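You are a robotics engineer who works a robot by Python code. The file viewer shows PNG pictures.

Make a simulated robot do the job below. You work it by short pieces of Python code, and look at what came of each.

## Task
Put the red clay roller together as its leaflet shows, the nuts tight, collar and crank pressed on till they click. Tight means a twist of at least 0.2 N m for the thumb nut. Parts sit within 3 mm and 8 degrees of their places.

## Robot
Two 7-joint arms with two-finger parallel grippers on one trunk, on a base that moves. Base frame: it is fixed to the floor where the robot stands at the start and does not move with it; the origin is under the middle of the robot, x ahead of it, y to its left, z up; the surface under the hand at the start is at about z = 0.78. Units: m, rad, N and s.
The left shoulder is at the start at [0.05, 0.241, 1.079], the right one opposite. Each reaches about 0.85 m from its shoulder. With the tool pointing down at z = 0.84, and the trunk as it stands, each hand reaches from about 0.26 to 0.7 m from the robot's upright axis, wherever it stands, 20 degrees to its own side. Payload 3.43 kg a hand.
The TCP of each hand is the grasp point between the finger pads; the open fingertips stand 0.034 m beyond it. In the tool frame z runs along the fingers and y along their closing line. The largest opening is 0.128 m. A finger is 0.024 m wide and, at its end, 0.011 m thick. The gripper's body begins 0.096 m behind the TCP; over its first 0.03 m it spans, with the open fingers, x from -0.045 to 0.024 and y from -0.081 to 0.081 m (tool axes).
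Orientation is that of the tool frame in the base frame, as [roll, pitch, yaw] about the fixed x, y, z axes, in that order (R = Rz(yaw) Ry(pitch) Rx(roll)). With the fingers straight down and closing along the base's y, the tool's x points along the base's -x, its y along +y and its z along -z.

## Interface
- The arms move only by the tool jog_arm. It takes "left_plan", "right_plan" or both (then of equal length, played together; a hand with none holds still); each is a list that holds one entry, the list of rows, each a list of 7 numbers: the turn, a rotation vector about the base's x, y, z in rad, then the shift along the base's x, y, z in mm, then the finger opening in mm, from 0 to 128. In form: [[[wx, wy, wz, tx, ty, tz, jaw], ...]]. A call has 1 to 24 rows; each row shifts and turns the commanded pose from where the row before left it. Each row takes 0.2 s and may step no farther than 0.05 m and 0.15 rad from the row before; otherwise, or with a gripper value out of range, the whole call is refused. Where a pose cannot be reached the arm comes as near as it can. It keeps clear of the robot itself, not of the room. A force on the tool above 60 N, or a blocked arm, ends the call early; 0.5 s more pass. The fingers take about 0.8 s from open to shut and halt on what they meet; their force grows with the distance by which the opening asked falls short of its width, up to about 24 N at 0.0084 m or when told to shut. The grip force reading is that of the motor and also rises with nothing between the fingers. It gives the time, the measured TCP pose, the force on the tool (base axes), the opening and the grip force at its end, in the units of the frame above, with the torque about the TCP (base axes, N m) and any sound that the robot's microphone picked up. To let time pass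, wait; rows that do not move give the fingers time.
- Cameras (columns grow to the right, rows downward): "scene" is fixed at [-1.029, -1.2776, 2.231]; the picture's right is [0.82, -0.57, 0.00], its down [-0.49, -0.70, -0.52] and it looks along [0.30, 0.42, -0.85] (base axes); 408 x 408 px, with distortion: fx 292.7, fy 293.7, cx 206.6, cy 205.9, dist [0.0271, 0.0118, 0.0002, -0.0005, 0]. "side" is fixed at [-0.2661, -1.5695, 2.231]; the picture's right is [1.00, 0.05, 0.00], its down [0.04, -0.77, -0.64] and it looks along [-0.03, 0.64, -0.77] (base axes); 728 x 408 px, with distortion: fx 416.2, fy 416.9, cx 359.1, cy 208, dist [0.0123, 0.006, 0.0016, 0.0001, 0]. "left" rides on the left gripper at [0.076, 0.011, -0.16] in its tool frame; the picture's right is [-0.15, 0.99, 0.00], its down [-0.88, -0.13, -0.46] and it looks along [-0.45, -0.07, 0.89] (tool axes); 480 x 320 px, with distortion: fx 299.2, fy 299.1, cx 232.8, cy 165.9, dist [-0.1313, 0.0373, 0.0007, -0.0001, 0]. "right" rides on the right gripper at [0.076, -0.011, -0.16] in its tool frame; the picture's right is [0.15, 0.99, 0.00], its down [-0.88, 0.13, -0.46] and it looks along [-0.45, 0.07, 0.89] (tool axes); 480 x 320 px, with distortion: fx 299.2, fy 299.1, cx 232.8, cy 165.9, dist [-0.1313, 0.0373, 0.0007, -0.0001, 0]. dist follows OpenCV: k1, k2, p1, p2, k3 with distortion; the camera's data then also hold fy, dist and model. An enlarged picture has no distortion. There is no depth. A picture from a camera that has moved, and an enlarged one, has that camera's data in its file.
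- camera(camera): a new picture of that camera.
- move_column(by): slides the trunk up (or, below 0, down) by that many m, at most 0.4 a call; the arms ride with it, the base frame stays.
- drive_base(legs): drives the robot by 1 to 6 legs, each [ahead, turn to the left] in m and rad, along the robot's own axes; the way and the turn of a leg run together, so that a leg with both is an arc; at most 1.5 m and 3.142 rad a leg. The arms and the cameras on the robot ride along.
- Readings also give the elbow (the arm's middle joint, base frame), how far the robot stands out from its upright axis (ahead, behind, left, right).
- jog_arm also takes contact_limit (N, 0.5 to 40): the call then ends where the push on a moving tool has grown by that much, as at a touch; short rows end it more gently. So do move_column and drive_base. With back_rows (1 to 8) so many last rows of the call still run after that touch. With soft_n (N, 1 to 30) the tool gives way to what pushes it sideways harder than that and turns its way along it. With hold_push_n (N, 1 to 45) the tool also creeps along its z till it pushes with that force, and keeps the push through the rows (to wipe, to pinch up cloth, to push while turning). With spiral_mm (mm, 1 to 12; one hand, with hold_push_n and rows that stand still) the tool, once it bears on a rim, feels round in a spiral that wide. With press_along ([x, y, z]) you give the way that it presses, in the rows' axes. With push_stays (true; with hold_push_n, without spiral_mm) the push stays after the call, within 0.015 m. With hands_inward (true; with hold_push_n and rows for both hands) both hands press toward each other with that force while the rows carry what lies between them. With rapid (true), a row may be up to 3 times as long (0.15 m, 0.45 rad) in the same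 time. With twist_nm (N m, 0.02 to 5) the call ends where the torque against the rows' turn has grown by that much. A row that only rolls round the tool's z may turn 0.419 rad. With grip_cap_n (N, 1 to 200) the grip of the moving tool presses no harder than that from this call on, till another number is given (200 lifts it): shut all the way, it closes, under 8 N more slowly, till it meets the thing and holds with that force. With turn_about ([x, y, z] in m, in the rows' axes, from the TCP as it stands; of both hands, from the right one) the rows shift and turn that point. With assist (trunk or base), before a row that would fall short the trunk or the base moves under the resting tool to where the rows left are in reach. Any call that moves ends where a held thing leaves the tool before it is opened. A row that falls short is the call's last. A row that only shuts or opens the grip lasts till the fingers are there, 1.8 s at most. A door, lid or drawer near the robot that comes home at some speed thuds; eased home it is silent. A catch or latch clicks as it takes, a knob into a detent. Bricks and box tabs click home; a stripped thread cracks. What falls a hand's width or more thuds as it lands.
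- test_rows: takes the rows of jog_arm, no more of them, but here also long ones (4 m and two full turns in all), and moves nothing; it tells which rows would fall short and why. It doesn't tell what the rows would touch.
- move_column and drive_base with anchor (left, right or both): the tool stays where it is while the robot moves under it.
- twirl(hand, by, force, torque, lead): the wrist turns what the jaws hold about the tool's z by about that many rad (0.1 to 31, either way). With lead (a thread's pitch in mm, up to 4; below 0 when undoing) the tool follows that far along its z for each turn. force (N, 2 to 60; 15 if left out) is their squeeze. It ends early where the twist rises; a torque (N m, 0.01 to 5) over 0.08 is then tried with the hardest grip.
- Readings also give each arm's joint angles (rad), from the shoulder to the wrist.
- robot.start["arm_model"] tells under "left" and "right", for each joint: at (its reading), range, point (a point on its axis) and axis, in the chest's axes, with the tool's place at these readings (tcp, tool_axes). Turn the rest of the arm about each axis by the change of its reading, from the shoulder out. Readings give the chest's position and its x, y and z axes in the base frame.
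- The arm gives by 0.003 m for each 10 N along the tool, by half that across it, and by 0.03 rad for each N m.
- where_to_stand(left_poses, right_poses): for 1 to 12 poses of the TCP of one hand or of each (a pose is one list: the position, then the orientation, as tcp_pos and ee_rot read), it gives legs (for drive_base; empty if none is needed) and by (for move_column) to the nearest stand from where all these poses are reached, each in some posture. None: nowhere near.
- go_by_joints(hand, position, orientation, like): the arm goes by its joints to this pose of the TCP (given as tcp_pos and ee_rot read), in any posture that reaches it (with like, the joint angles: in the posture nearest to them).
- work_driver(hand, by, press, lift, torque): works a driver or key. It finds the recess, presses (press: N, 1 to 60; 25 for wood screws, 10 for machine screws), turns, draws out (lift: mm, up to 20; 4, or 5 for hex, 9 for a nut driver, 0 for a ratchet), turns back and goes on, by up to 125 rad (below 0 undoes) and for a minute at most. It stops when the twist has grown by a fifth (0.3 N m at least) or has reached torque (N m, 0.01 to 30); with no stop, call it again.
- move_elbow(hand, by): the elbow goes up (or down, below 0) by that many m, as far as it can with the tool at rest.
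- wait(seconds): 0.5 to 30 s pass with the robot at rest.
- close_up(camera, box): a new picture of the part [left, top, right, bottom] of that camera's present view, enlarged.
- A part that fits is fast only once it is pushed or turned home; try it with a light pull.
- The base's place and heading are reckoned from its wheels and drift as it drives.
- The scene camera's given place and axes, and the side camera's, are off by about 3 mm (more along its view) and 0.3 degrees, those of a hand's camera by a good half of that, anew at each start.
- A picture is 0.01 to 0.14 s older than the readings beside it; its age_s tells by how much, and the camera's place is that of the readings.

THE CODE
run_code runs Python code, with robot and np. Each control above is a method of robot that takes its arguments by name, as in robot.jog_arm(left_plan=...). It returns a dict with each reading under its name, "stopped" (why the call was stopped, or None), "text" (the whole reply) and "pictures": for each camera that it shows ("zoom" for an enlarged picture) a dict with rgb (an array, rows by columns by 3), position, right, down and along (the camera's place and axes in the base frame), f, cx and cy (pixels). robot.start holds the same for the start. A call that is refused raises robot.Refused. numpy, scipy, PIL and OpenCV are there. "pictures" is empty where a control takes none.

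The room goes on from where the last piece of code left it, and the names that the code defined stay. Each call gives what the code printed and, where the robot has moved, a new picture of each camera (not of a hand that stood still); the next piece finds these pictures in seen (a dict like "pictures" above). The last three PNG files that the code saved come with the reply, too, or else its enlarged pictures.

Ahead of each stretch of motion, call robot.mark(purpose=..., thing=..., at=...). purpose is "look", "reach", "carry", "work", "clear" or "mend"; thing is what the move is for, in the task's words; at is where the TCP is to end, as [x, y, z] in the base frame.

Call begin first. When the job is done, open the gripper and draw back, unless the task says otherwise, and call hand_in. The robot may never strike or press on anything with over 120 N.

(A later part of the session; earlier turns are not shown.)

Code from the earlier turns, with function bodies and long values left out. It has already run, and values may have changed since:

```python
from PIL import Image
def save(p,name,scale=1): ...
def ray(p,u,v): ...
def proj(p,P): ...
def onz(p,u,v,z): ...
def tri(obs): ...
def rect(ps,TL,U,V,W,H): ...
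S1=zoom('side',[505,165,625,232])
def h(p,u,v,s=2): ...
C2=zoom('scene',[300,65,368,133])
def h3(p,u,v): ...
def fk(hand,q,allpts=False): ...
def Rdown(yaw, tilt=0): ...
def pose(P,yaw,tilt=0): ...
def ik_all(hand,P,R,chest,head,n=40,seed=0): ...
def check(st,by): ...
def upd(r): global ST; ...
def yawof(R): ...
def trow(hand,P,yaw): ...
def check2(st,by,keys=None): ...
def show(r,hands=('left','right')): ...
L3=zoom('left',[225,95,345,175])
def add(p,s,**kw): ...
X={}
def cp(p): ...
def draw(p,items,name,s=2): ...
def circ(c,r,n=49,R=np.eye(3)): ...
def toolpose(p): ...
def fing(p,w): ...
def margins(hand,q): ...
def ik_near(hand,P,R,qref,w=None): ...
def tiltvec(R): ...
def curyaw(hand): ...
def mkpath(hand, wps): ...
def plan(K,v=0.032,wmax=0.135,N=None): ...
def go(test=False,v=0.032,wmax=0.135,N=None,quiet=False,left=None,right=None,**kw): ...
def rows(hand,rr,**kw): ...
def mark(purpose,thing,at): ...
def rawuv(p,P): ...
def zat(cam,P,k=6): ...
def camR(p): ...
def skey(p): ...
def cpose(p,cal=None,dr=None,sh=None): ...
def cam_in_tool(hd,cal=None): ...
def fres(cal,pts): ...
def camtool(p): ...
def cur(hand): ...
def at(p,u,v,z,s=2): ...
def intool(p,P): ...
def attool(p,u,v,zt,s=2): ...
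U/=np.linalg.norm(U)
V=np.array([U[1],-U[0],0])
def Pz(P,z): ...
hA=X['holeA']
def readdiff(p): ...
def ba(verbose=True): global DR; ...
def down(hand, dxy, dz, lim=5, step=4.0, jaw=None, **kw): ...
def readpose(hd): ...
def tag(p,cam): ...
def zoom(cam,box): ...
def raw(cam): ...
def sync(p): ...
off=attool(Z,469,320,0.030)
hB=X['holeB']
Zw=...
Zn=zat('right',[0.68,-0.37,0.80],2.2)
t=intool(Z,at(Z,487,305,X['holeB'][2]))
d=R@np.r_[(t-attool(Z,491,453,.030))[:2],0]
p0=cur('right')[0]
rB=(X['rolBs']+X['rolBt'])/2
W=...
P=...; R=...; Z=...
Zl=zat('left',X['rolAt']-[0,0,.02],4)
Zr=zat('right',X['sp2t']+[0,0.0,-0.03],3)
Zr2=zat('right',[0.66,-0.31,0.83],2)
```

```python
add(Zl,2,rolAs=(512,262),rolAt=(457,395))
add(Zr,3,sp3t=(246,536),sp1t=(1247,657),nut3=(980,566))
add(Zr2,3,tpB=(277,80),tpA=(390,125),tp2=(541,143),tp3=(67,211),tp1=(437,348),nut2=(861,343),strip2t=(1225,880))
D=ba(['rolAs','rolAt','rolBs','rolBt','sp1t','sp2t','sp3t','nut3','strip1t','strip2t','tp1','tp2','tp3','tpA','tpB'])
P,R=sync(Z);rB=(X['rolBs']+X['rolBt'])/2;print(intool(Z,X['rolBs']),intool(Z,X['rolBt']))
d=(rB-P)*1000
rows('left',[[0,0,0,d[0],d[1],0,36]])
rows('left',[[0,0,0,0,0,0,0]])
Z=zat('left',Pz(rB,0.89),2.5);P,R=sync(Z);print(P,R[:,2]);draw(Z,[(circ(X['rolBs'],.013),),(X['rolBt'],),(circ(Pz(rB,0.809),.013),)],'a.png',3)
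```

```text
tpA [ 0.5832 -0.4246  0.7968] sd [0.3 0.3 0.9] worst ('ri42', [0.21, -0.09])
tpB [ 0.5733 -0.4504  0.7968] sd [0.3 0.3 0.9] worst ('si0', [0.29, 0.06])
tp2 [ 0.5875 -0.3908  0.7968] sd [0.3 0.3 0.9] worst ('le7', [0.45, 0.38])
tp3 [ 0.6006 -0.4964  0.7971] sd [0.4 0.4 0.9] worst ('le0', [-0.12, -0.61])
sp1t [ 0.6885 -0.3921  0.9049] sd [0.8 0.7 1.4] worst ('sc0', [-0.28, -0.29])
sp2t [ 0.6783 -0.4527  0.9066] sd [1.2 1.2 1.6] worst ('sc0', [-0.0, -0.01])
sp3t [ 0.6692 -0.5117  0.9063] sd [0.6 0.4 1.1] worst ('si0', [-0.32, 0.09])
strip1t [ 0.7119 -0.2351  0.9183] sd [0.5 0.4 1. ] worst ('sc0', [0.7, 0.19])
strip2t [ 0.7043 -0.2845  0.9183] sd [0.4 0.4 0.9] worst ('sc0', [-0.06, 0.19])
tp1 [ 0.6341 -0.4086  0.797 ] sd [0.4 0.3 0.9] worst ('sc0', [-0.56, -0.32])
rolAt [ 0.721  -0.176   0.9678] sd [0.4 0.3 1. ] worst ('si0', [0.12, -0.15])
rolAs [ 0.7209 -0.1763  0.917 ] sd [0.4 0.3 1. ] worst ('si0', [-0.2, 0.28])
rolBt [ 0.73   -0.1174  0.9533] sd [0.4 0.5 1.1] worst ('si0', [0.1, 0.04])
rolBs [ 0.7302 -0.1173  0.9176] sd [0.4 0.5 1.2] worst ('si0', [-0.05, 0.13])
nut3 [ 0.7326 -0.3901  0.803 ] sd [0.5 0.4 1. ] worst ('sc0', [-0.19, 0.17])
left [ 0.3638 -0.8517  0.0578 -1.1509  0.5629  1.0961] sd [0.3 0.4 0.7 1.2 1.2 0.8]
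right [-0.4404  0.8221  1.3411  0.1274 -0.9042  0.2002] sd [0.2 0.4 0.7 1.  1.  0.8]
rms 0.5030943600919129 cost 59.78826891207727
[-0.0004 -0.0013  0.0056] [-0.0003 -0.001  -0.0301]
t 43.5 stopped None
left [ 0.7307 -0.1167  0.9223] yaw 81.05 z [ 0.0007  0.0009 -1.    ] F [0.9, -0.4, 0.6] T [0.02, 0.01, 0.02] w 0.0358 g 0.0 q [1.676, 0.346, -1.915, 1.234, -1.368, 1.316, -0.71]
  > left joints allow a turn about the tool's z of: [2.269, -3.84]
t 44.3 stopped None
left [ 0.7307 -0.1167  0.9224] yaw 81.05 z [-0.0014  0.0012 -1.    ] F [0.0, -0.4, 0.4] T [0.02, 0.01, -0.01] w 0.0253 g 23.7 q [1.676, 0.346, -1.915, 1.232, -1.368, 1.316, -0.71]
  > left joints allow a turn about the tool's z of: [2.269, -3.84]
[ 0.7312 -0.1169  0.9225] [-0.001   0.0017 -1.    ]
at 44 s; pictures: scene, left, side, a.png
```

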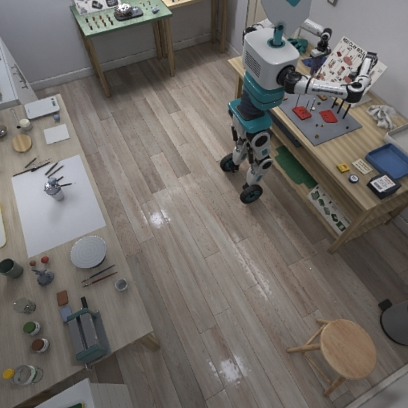

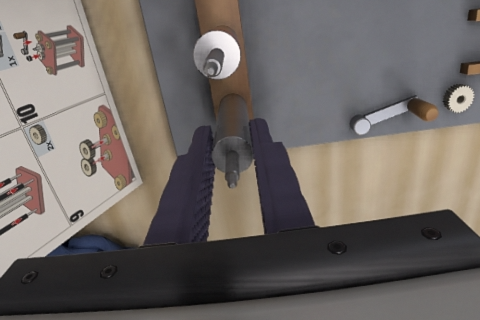

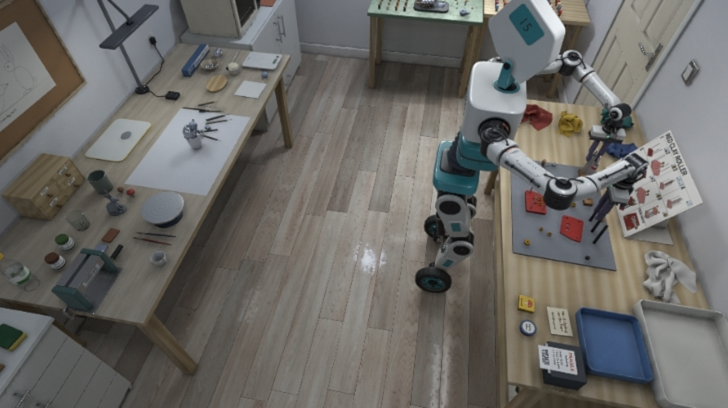

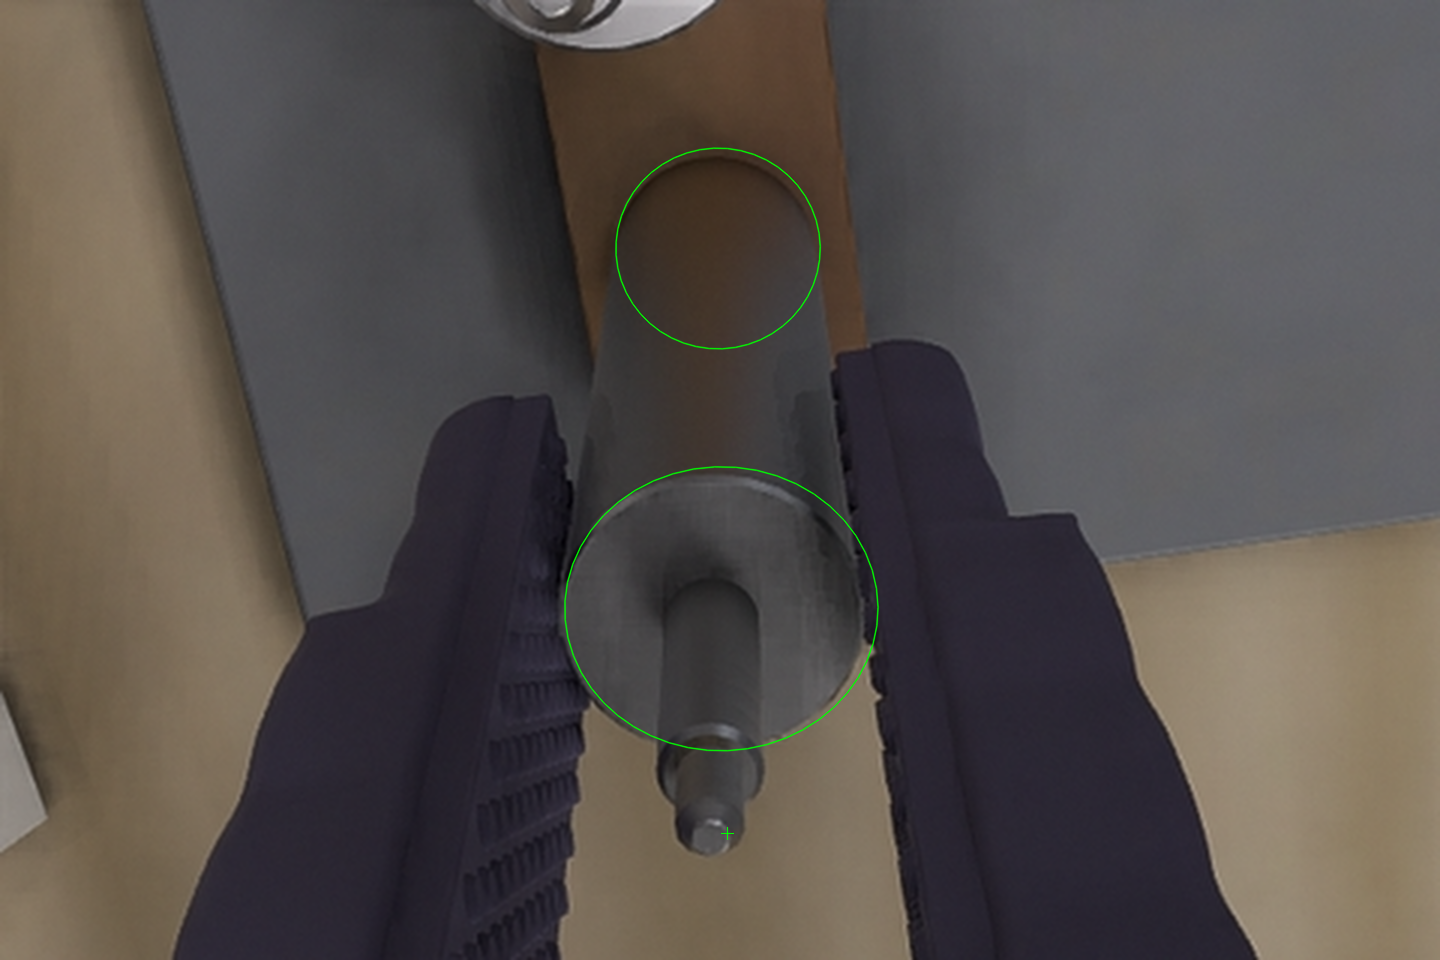

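```python
hA=X['holeA'].copy();hB=X['holeB'].copy()
U=hB-hA;U[2]=0;U/=np.linalg.norm(U);V=np.array([U[1],-U[0],0])
p0=cur('left')[0];top=attool(Z,711,616,0.005,3);print(top)
mark('carry','plain roller',Pz(hB,0.925))
W=dict(left=[(Pz(p0,0.945),81,0),(Pz(p0-0.008*V,0.966),81),(Pz(hB+0.13*V+0.09*U,0.972),81),(Pz(hB+0.035*V+0.005*U,0.965),81),(Pz(hB,0.952),81)])
if go(test=True,v=0.025,**W):
    go(v=0.025,**W)
    Z=zat('left',Pz(hB,0.85),2.5);P,R=sync(Z);print(P,R[:,2]);draw(Z,[(circ(Pz(hB,0.811),.008),),(circ(Pz(hA,0.811),.008),),(circ(P+R@[top[0],top[1],0.005],.013),(0,255,255)),(circ(P+R@[top[0],top[1],0.113],.013),(0,255,255))],'a.png',3)
    Zs=zat('side',Pz(hB,0.85),6);draw(Zs,[(circ(Pz(hB,0.811),.008),),(circ(Pz(hA,0.811),.008),),(circ(P+R@[top[0],top[1],0.113],.013),(0,255,255))],'b.png',2)
    Zc=zat('scene',Pz(hB,0.85),6);draw(Zc,[(circ(Pz(hB,0.811),.008),),(circ(Pz(hA,0.811),.008),),(circ(P+R@[top[0],top[1],0.113],.013),(0,255,255))],'c.png',2)
```

```text
[0.0004 0.     0.005 ]
17 rows: every row is in reach
t 48.1 stopped None
left [ 0.4864 -0.2978  0.9535] yaw 81.05 z [ 0.0007  0.0009 -1.    ] F [-0.2, 0.0, -2.3] T [0.03, 0.0, -0.04] w 0.0253 g 23.9 q [1.81, -0.098, -1.852, 1.625, -1.339, 1.262, 0.098]
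  > left joints allow a turn about the tool's z of: [3.142, -2.967]
[ 0.487  -0.2983  0.9526] [ 0.0005  0.0006 -1.    ]
at 48 s; pictures: scene, left, side, a.png, b.png, c.png
```

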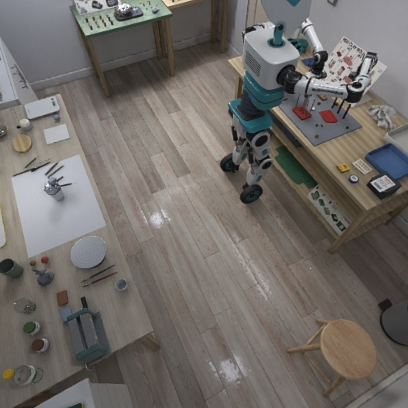

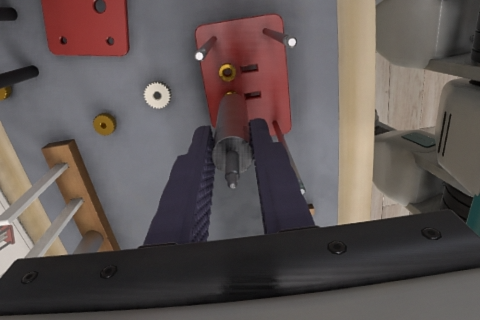

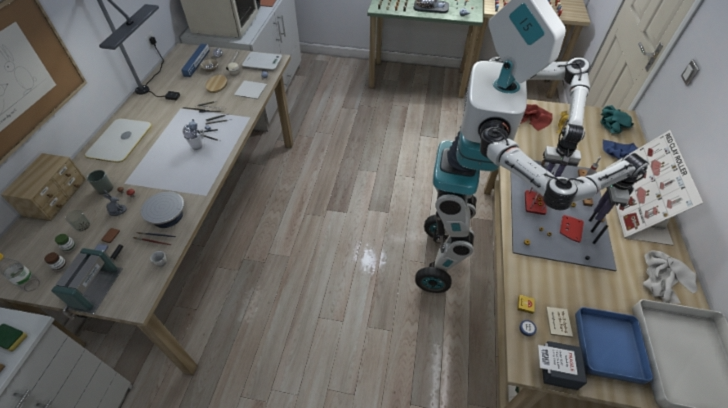

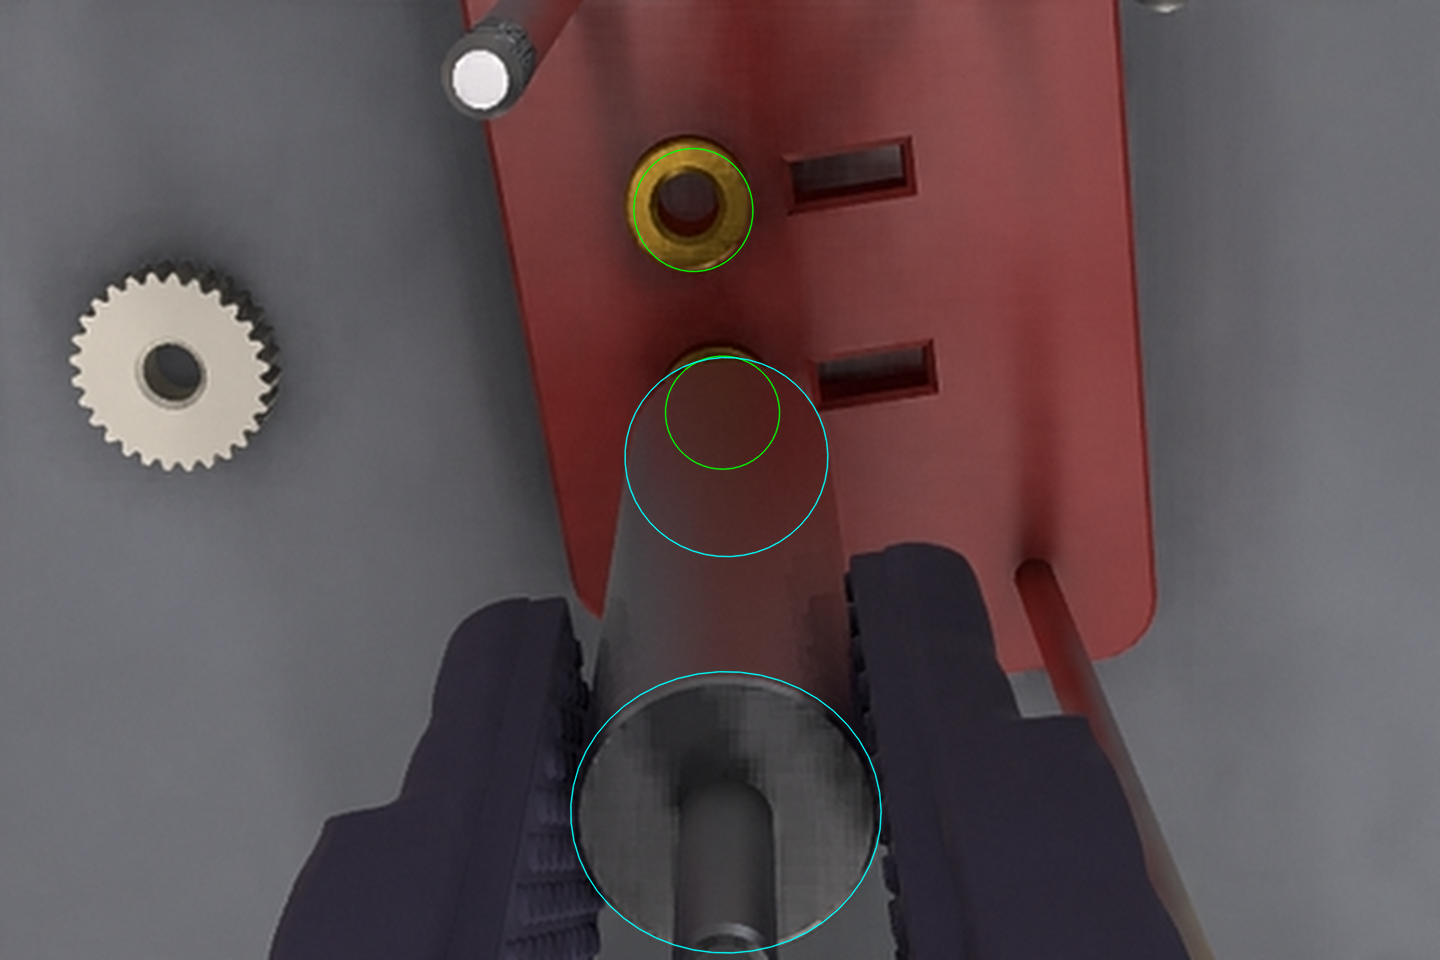

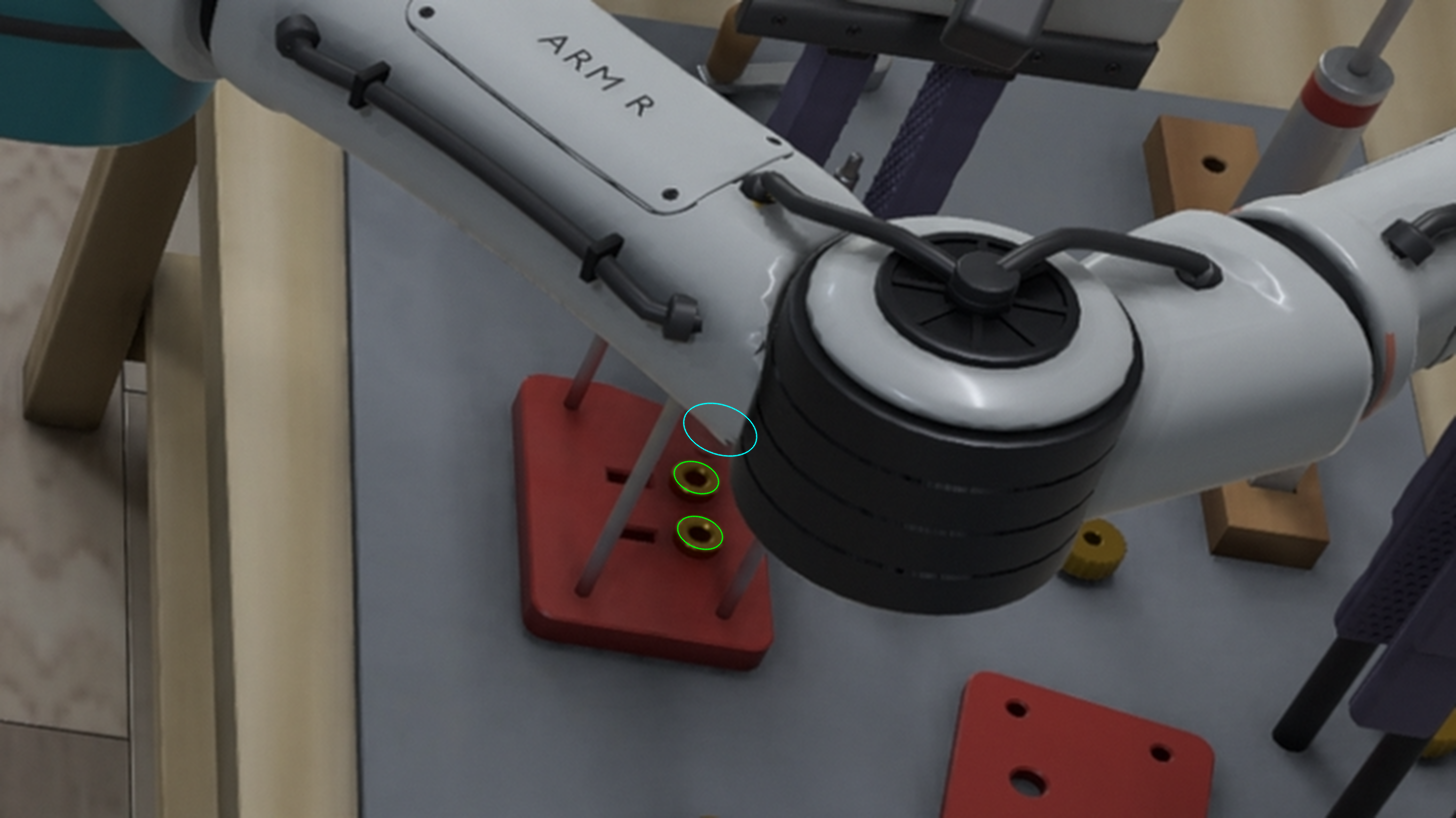

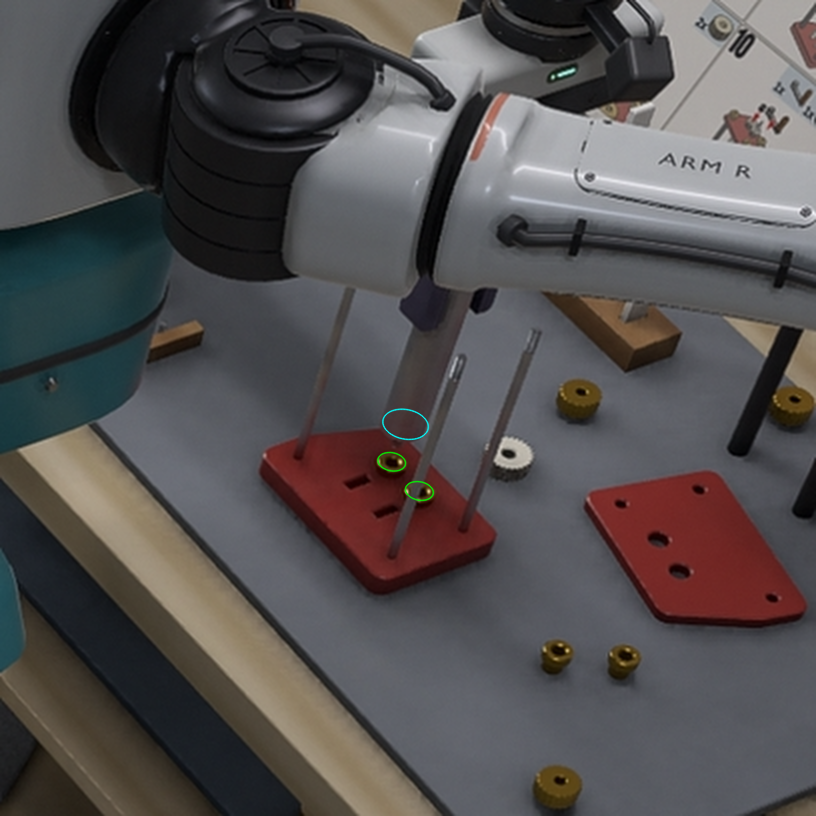

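```python
add(Z,3,slotA=(849.5,175),slotB=(873,376),rod2t=(480,79),gear1=(171,375))
D=ba(['holeA','holeB','slotA','slotB']);P,R=sync(Z)
print('bushA seen',at(Z,688,203,0.811,3),X['holeA'])
draw(Z,[(circ(Pz(X['holeB'],0.811),.0085),),(circ(Pz(X['holeA'],0.811),.0085),),(circ(P+R@[top[0],top[1],0.113],.013),(0,255,255))],'a.png',3)
tip=P+R@[0.0003,0.0,0.125];d=Pz(X['holeB'],0)-Pz(tip,0);print(tip,d)
down('left',d,P[2]-0.921,lim=4,step=3)
```

```text
holeA [ 0.4834 -0.3248  0.805 ] sd [0.3 0.3 0.9] worst ('le0', [-0.01, 0.43])
holeB [ 0.4879 -0.2974  0.8048] sd [0.2 0.3 0.8] worst ('le0', [0.3, 0.61])
slotA [ 0.462  -0.3213  0.805 ] sd [0.3 0.3 1. ] worst ('le7', [-0.21, -0.15])
slotB [ 0.4663 -0.2941  0.805 ] sd [0.2 0.3 0.9] worst ('ri0', [-0.13, 0.15])
left [ 0.4521 -0.8179  0.1706 -0.9995  0.1962  1.1329] sd [0.3 0.4 0.7 1.1 1.1 0.8]
right [-0.4944  0.8202  1.3782  0.0951 -0.6791  0.1873] sd [0.2 0.4 0.7 1.  1.  0.8]
rms 0.5144387533583985 cost 64.8682989080089
bushA seen [ 0.4835 -0.3254  0.811 ] [ 0.4834 -0.3248  0.805 ]
[ 0.4868 -0.2981  0.8272] [0.0011 0.0007 0.    ]
t 50.7 stopped stopped in row 11 (left hand): the force on the tool changed by as much as was asked; the commanded pose now lies on the row's line, as far along as the tool got
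left [ 0.4896 -0.2981  0.9272] yaw 81.05 z [-0.0017 -0.0007 -1.    ] F [-0.4, -0.7, -2.8] T [-0.02, 0.04, 0.04] w 0.0253 g 23.6 q [1.765, -0.108, -1.892, 1.609, -1.377, 1.227, 0.096]
  > left joints allow a turn about the tool's z of: [2.967, -2.967]
  > stopped in row 11 (left hand): the force on the tool changed by as much as was asked; the commanded pose now lies on the row's line, as far along as the tool got
cam pose [ 0.4892 -0.2976  0.9275]
at 51 s; pictures: scene, left, side, a.png
```

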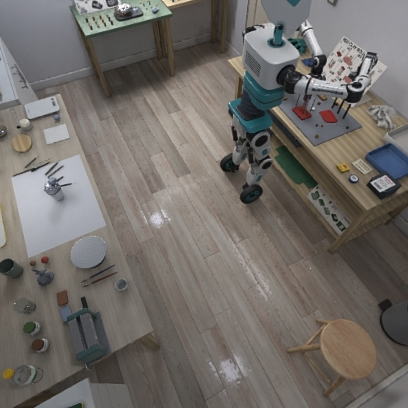

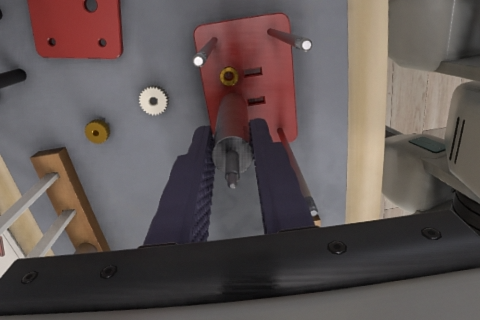

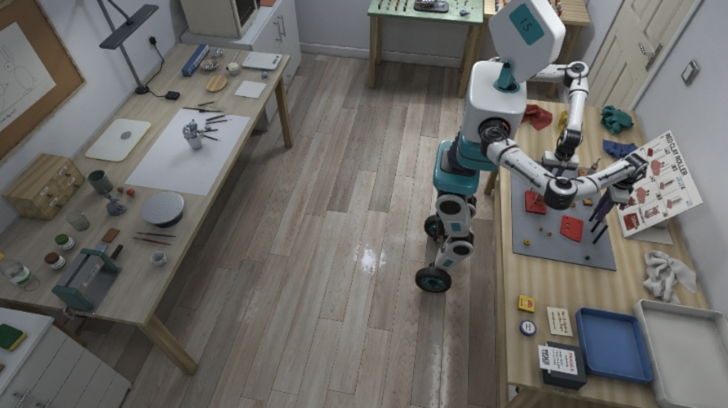

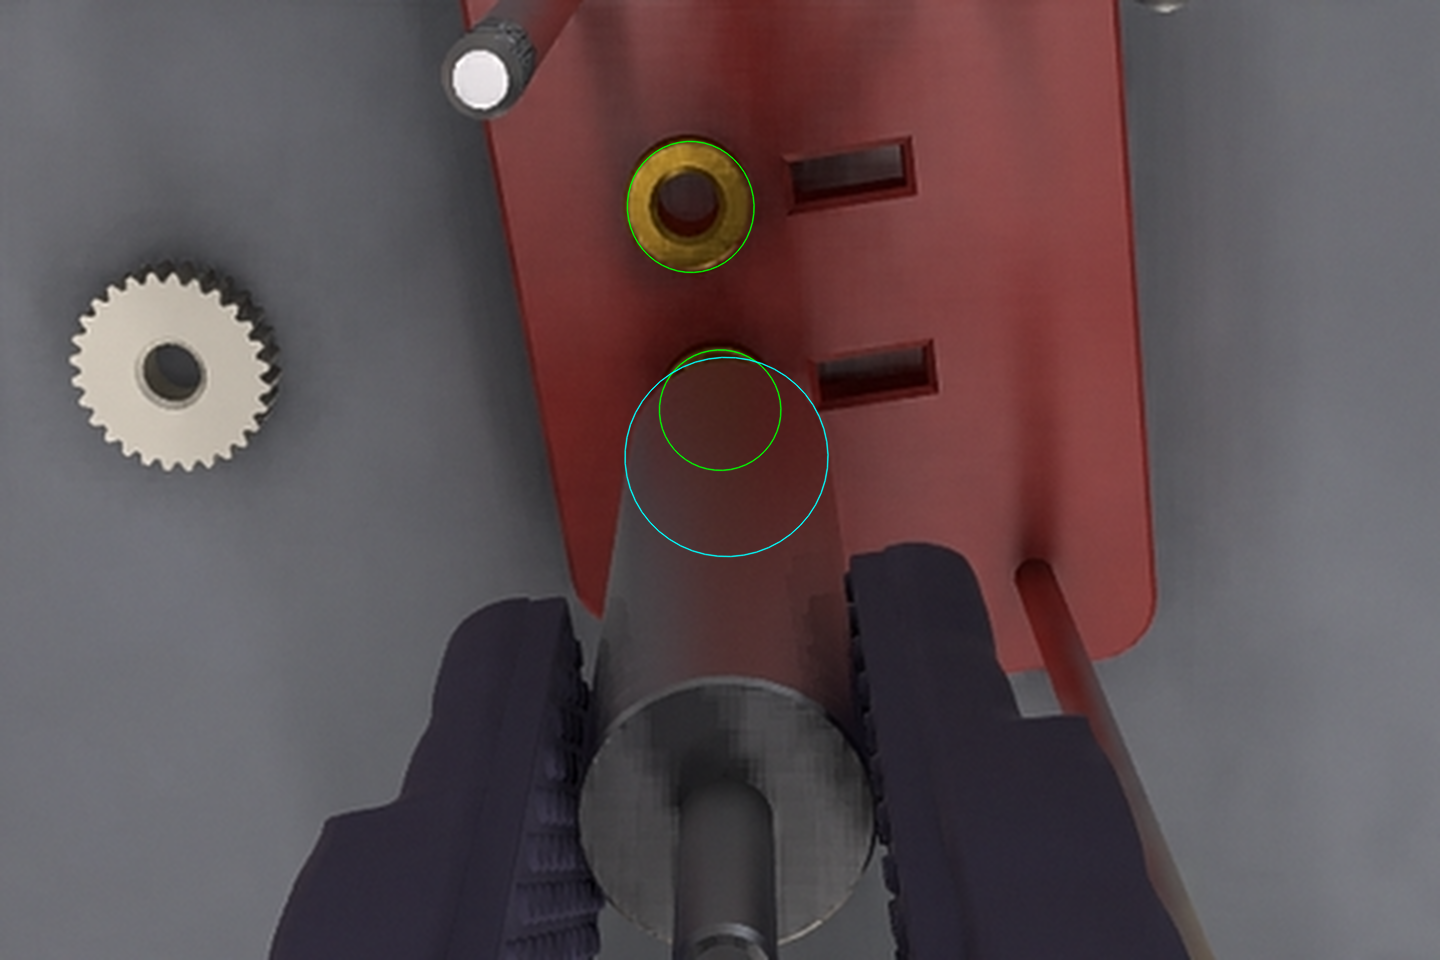

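```python
o=[h(cp(Zr2),846,547,3),h(cp(L3),29,247),h(cp(S1),969,460)];print('rack top',tri(o))
o=[h(cp(Zr2),813,523,3),h(cp(L3),27,226),h(cp(S1),952,489)];print('rack bottom',tri(o))
Zc=zat('scene',Pz(hB,0.83),6);im=np.asarray(Zc['rgb'])[140:270,140:270];Image.fromarray(im).resize((910,910),Image.LANCZOS).save('a.png')
Zs=zat('side',Pz(hB,0.83),6);im=np.asarray(Zs['rgb'])[150:300,280:440];Image.fromarray(im).resize((960,900),Image.LANCZOS).save('b.png')
```

```text
rack top (array([ 0.6829, -0.306 ,  0.8065]), [array([0.3, 0. ]), array([-0.1,  0. ]), array([0. , 0.2])])
rack bottom (array([ 0.6829, -0.3067,  0.7908]), [array([0.3, 0. ]), array([-0.1,  0.1]), array([-0. ,  0.2])])
at 51 s; pictures: a.png, b.png
```

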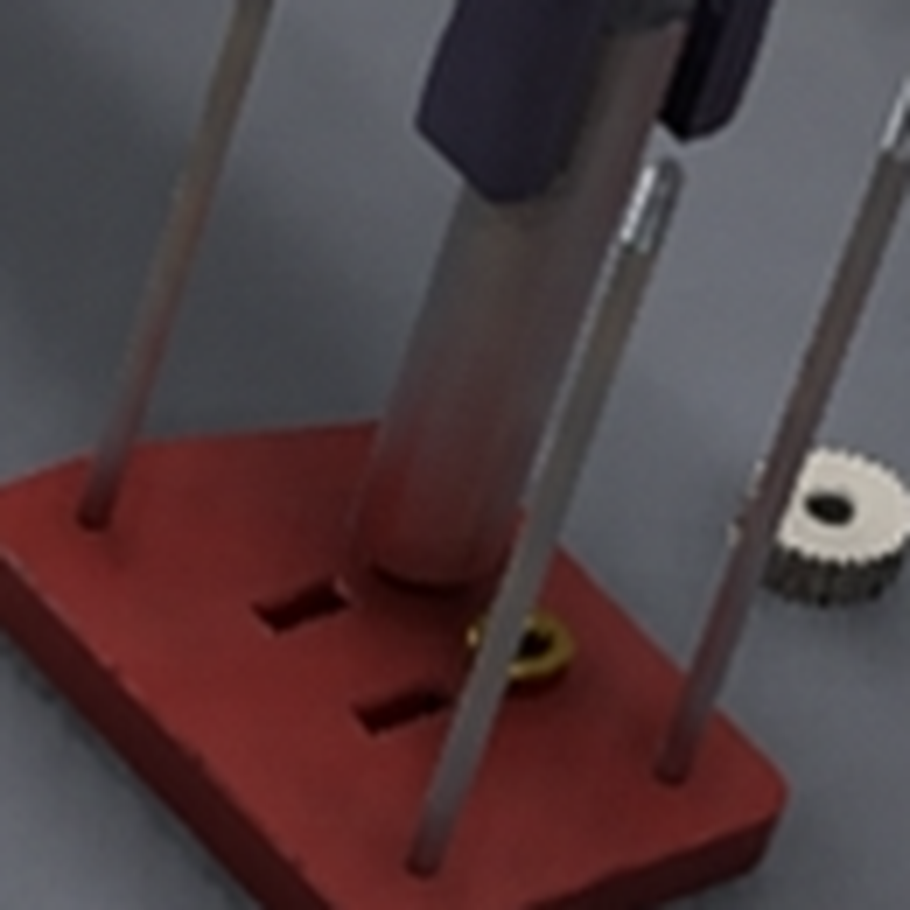

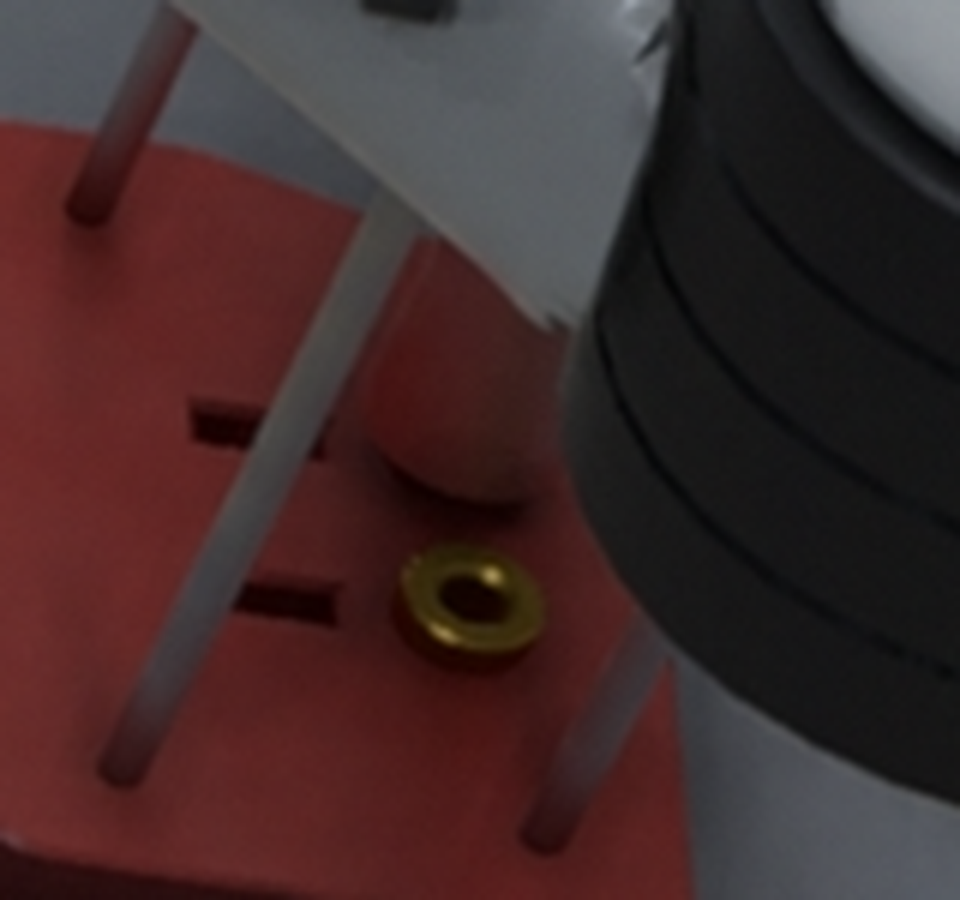

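```python
P,R=sync(raw('left'));p0=P.copy();rA=(X['rolAs']+X['rolAt'])/2
mark('clear','plain roller',Pz(p0,1.0))
rows('left',[[0,0,0,0,0,-0.7,42]]);sync(raw('left'))
mark('reach','roller with the red band',Pz(rA,0.923))
W=dict(left=[(Pz(p0,0.975),81,44),(Pz(p0+0.012*V,1.012),81),(Pz((p0+rA)/2,1.03),81),(Pz(rA-0.01*V,1.02),81),(Pz(rA,0.985),81),(Pz(rA,0.923),81,44)])
if go(test=True,**W):
    go(**W)
    Z=zat('left',Pz(rA,0.90),2.5);P,R=sync(Z);print(P,R[:,2]);draw(Z,[(circ(X['rolAs'],.013),),(X['rolAt'],),(circ(Pz(rA,0.8065),.013),)],'a.png',3)
    Zs=zat('side',Pz(hB,0.87),6);draw(Zs,[(circ(Pz(hB,0.9215),.013),),(Pz(hB,0.9575),)],'b.png',2)
```

```text
t 51.5 stopped None
left [ 0.4898 -0.2965  0.9264] yaw 81.05 z [-0.0017 -0.0007 -1.    ] F [-0.1, 0.5, 0.2] T [0.01, 0.04, 0.02] w 0.0422 g 0.1 q [1.763, -0.105, -1.894, 1.609, -1.379, 1.225, 0.096]
  > left joints allow a turn about the tool's z of: [2.967, -2.967]
16 rows: every row is in reach
t 55.1 stopped None
left [ 0.7217 -0.1748  0.9234] yaw 80.94 z [ 0.0004 -0.0011 -1.    ] F [-1.0, -0.8, -0.5] T [0.01, 0.03, 0.0] w 0.0442 g 0.0 q [1.639, 0.194, -1.874, 1.124, -1.381, 1.339, -0.658]
  > left joints allow a turn about the tool's z of: [2.269, -3.665]
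[ 0.721  -0.175   0.9236] [-0.0002 -0.0006 -1.    ]
at 55 s; pictures: scene, left, side, a.png, b.png
```

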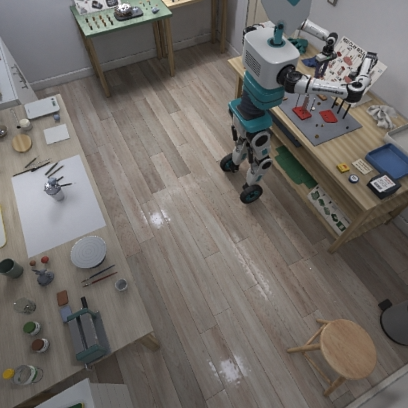

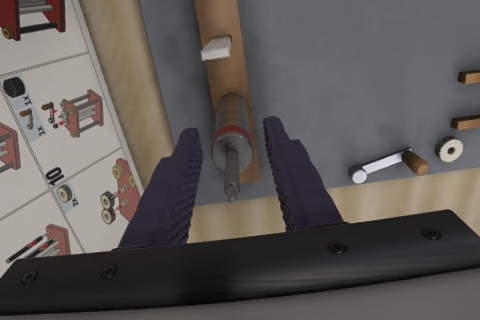

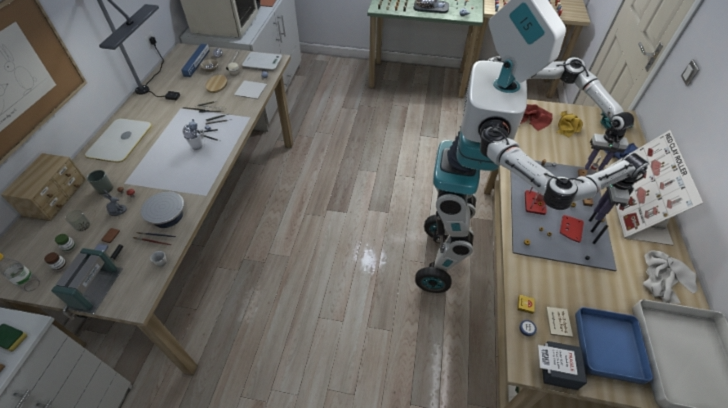

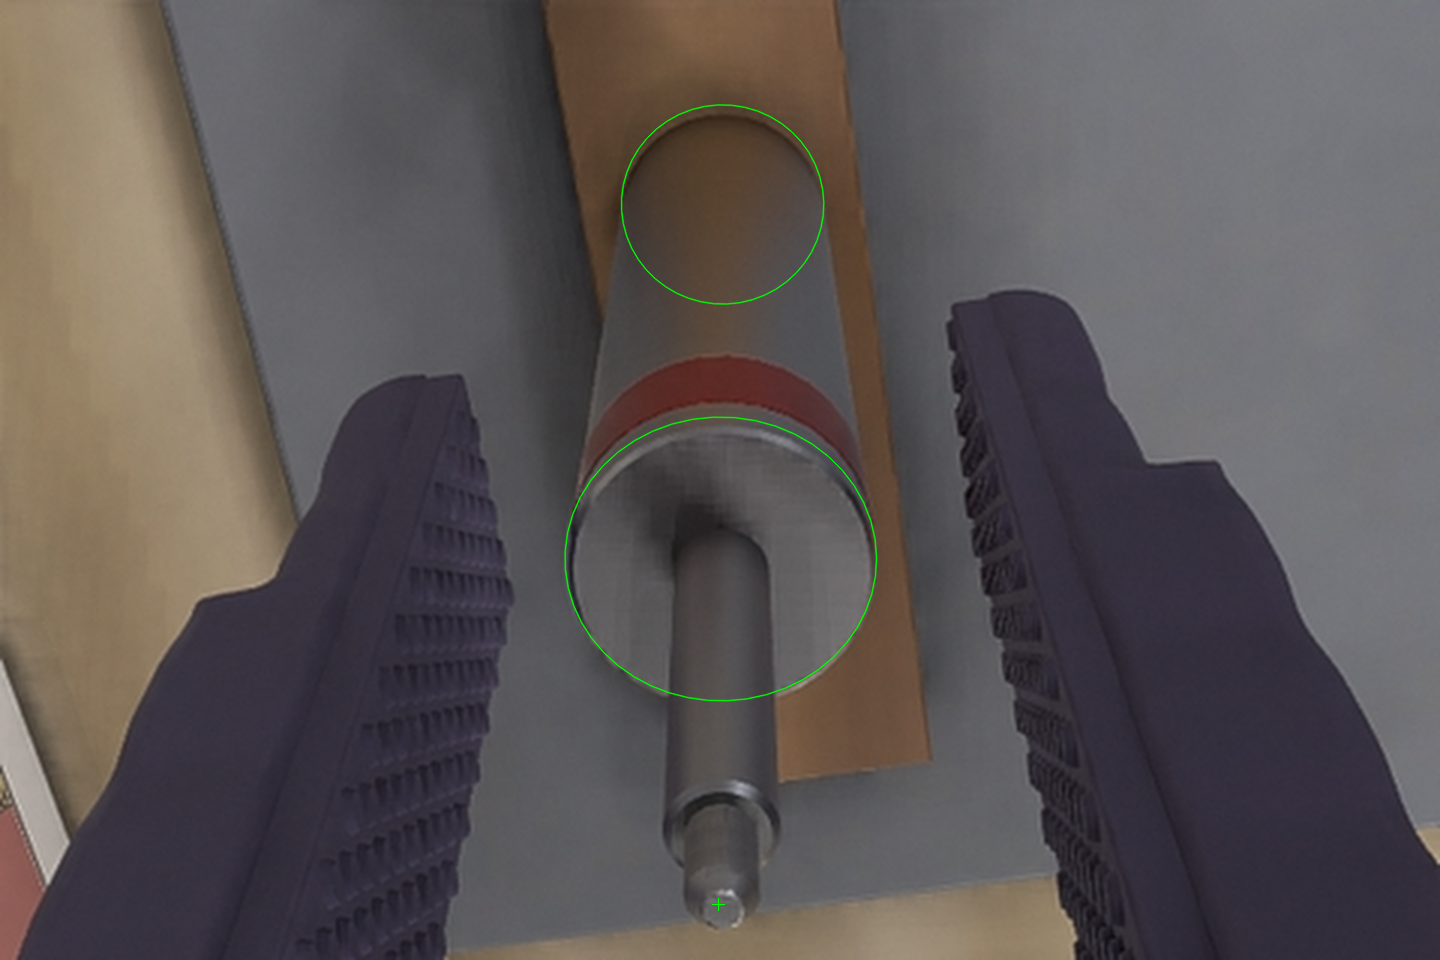

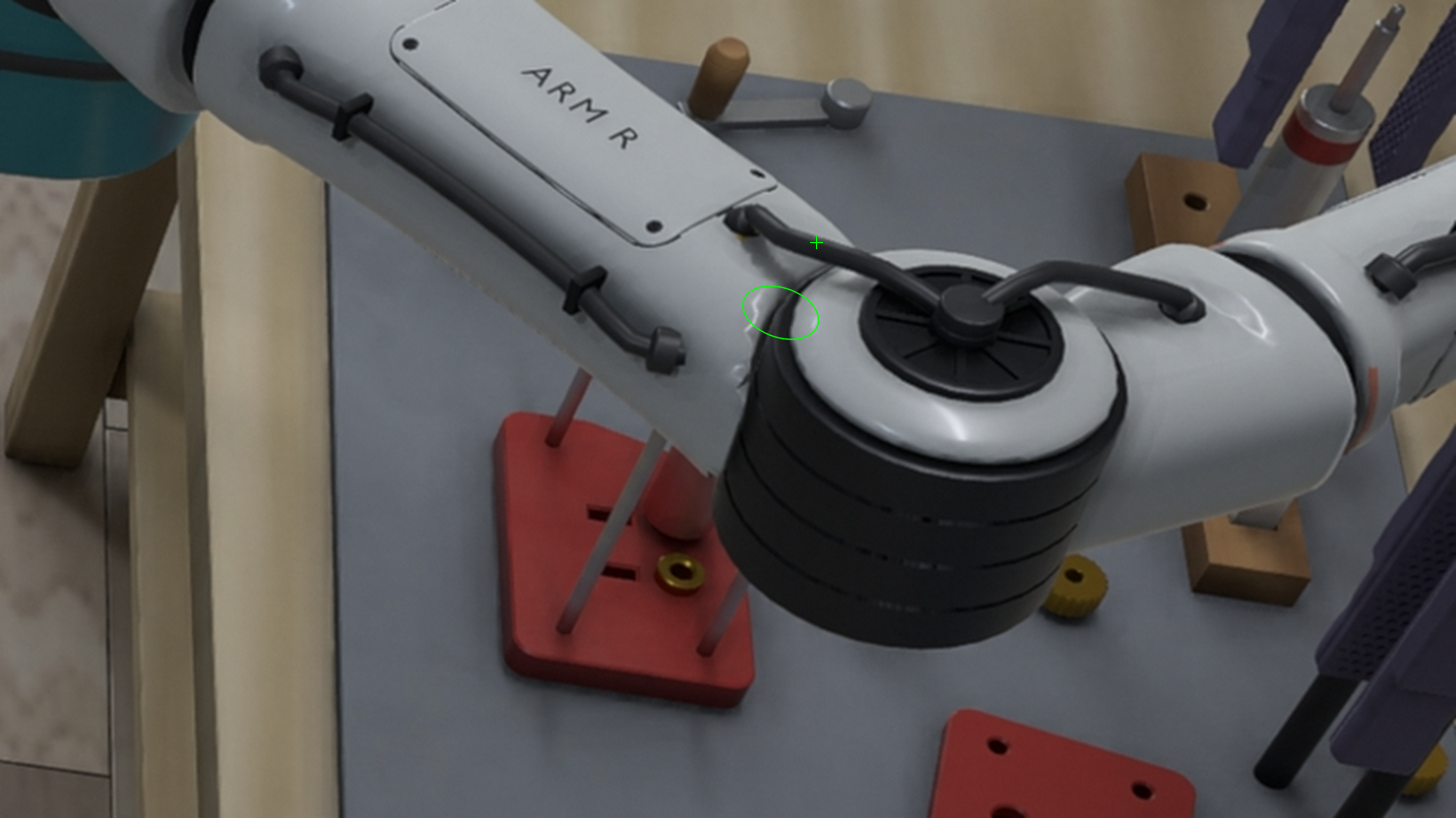

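```python
add(Z,3,rolAs=(721,567),rolAt=(722,908))
Zq=zat('left',X['strip1t'],4);draw(Zq,[(X['strip1t'],)],'c.png',2)
print(attool(Z,721,567,0.0066,3))
d=-2.0*U
rows('left',[[0,0,0,d[0],d[1],0,36]])
rows('left',[[0,0,0,0,0,0,0]])
Z=zat('left',Pz(rA,0.90),2.5);P,R=sync(Z);print(P,R[:,2]);draw(Z,[(circ(X['rolAs'],.013),),(X['rolAt'],),(circ(Pz(rA,0.8065),.013),)],'a.png',3)
Zc=zat('scene',Pz(hB,0.87),6);draw(Zc,[(circ(Pz(hB,0.9215),.013),),(Pz(hB,0.9575),)],'b.png',2)
```

```text
[ 0.001  -0.0001  0.0066]
t 55.7 stopped None
left [ 0.7198 -0.1775  0.924 ] yaw 80.94 z [ 0.0004 -0.0011 -1.    ] F [-0.9, 0.6, -1.0] T [0.0, 0.03, -0.01] w 0.0361 g 0.1 q [1.639, 0.19, -1.874, 1.126, -1.381, 1.339, -0.651]
  > left joints allow a turn about the tool's z of: [2.269, -3.665]
t 56.5 stopped None
left [ 0.72   -0.1776  0.9241] yaw 80.94 z [ 0.0014 -0.0012 -1.    ] F [0.7, -0.4, 1.0] T [-0.03, -0.05, 0.0] w 0.0248 g 24.0 q [1.639, 0.19, -1.874, 1.126, -1.381, 1.339, -0.651]
  > left joints allow a turn about the tool's z of: [2.269, -3.665]
[ 0.7202 -0.1775  0.9234] [ 0.0009 -0.0007 -1.    ]
at 57 s; pictures: scene, left, side, c.png, a.png, b.png
```

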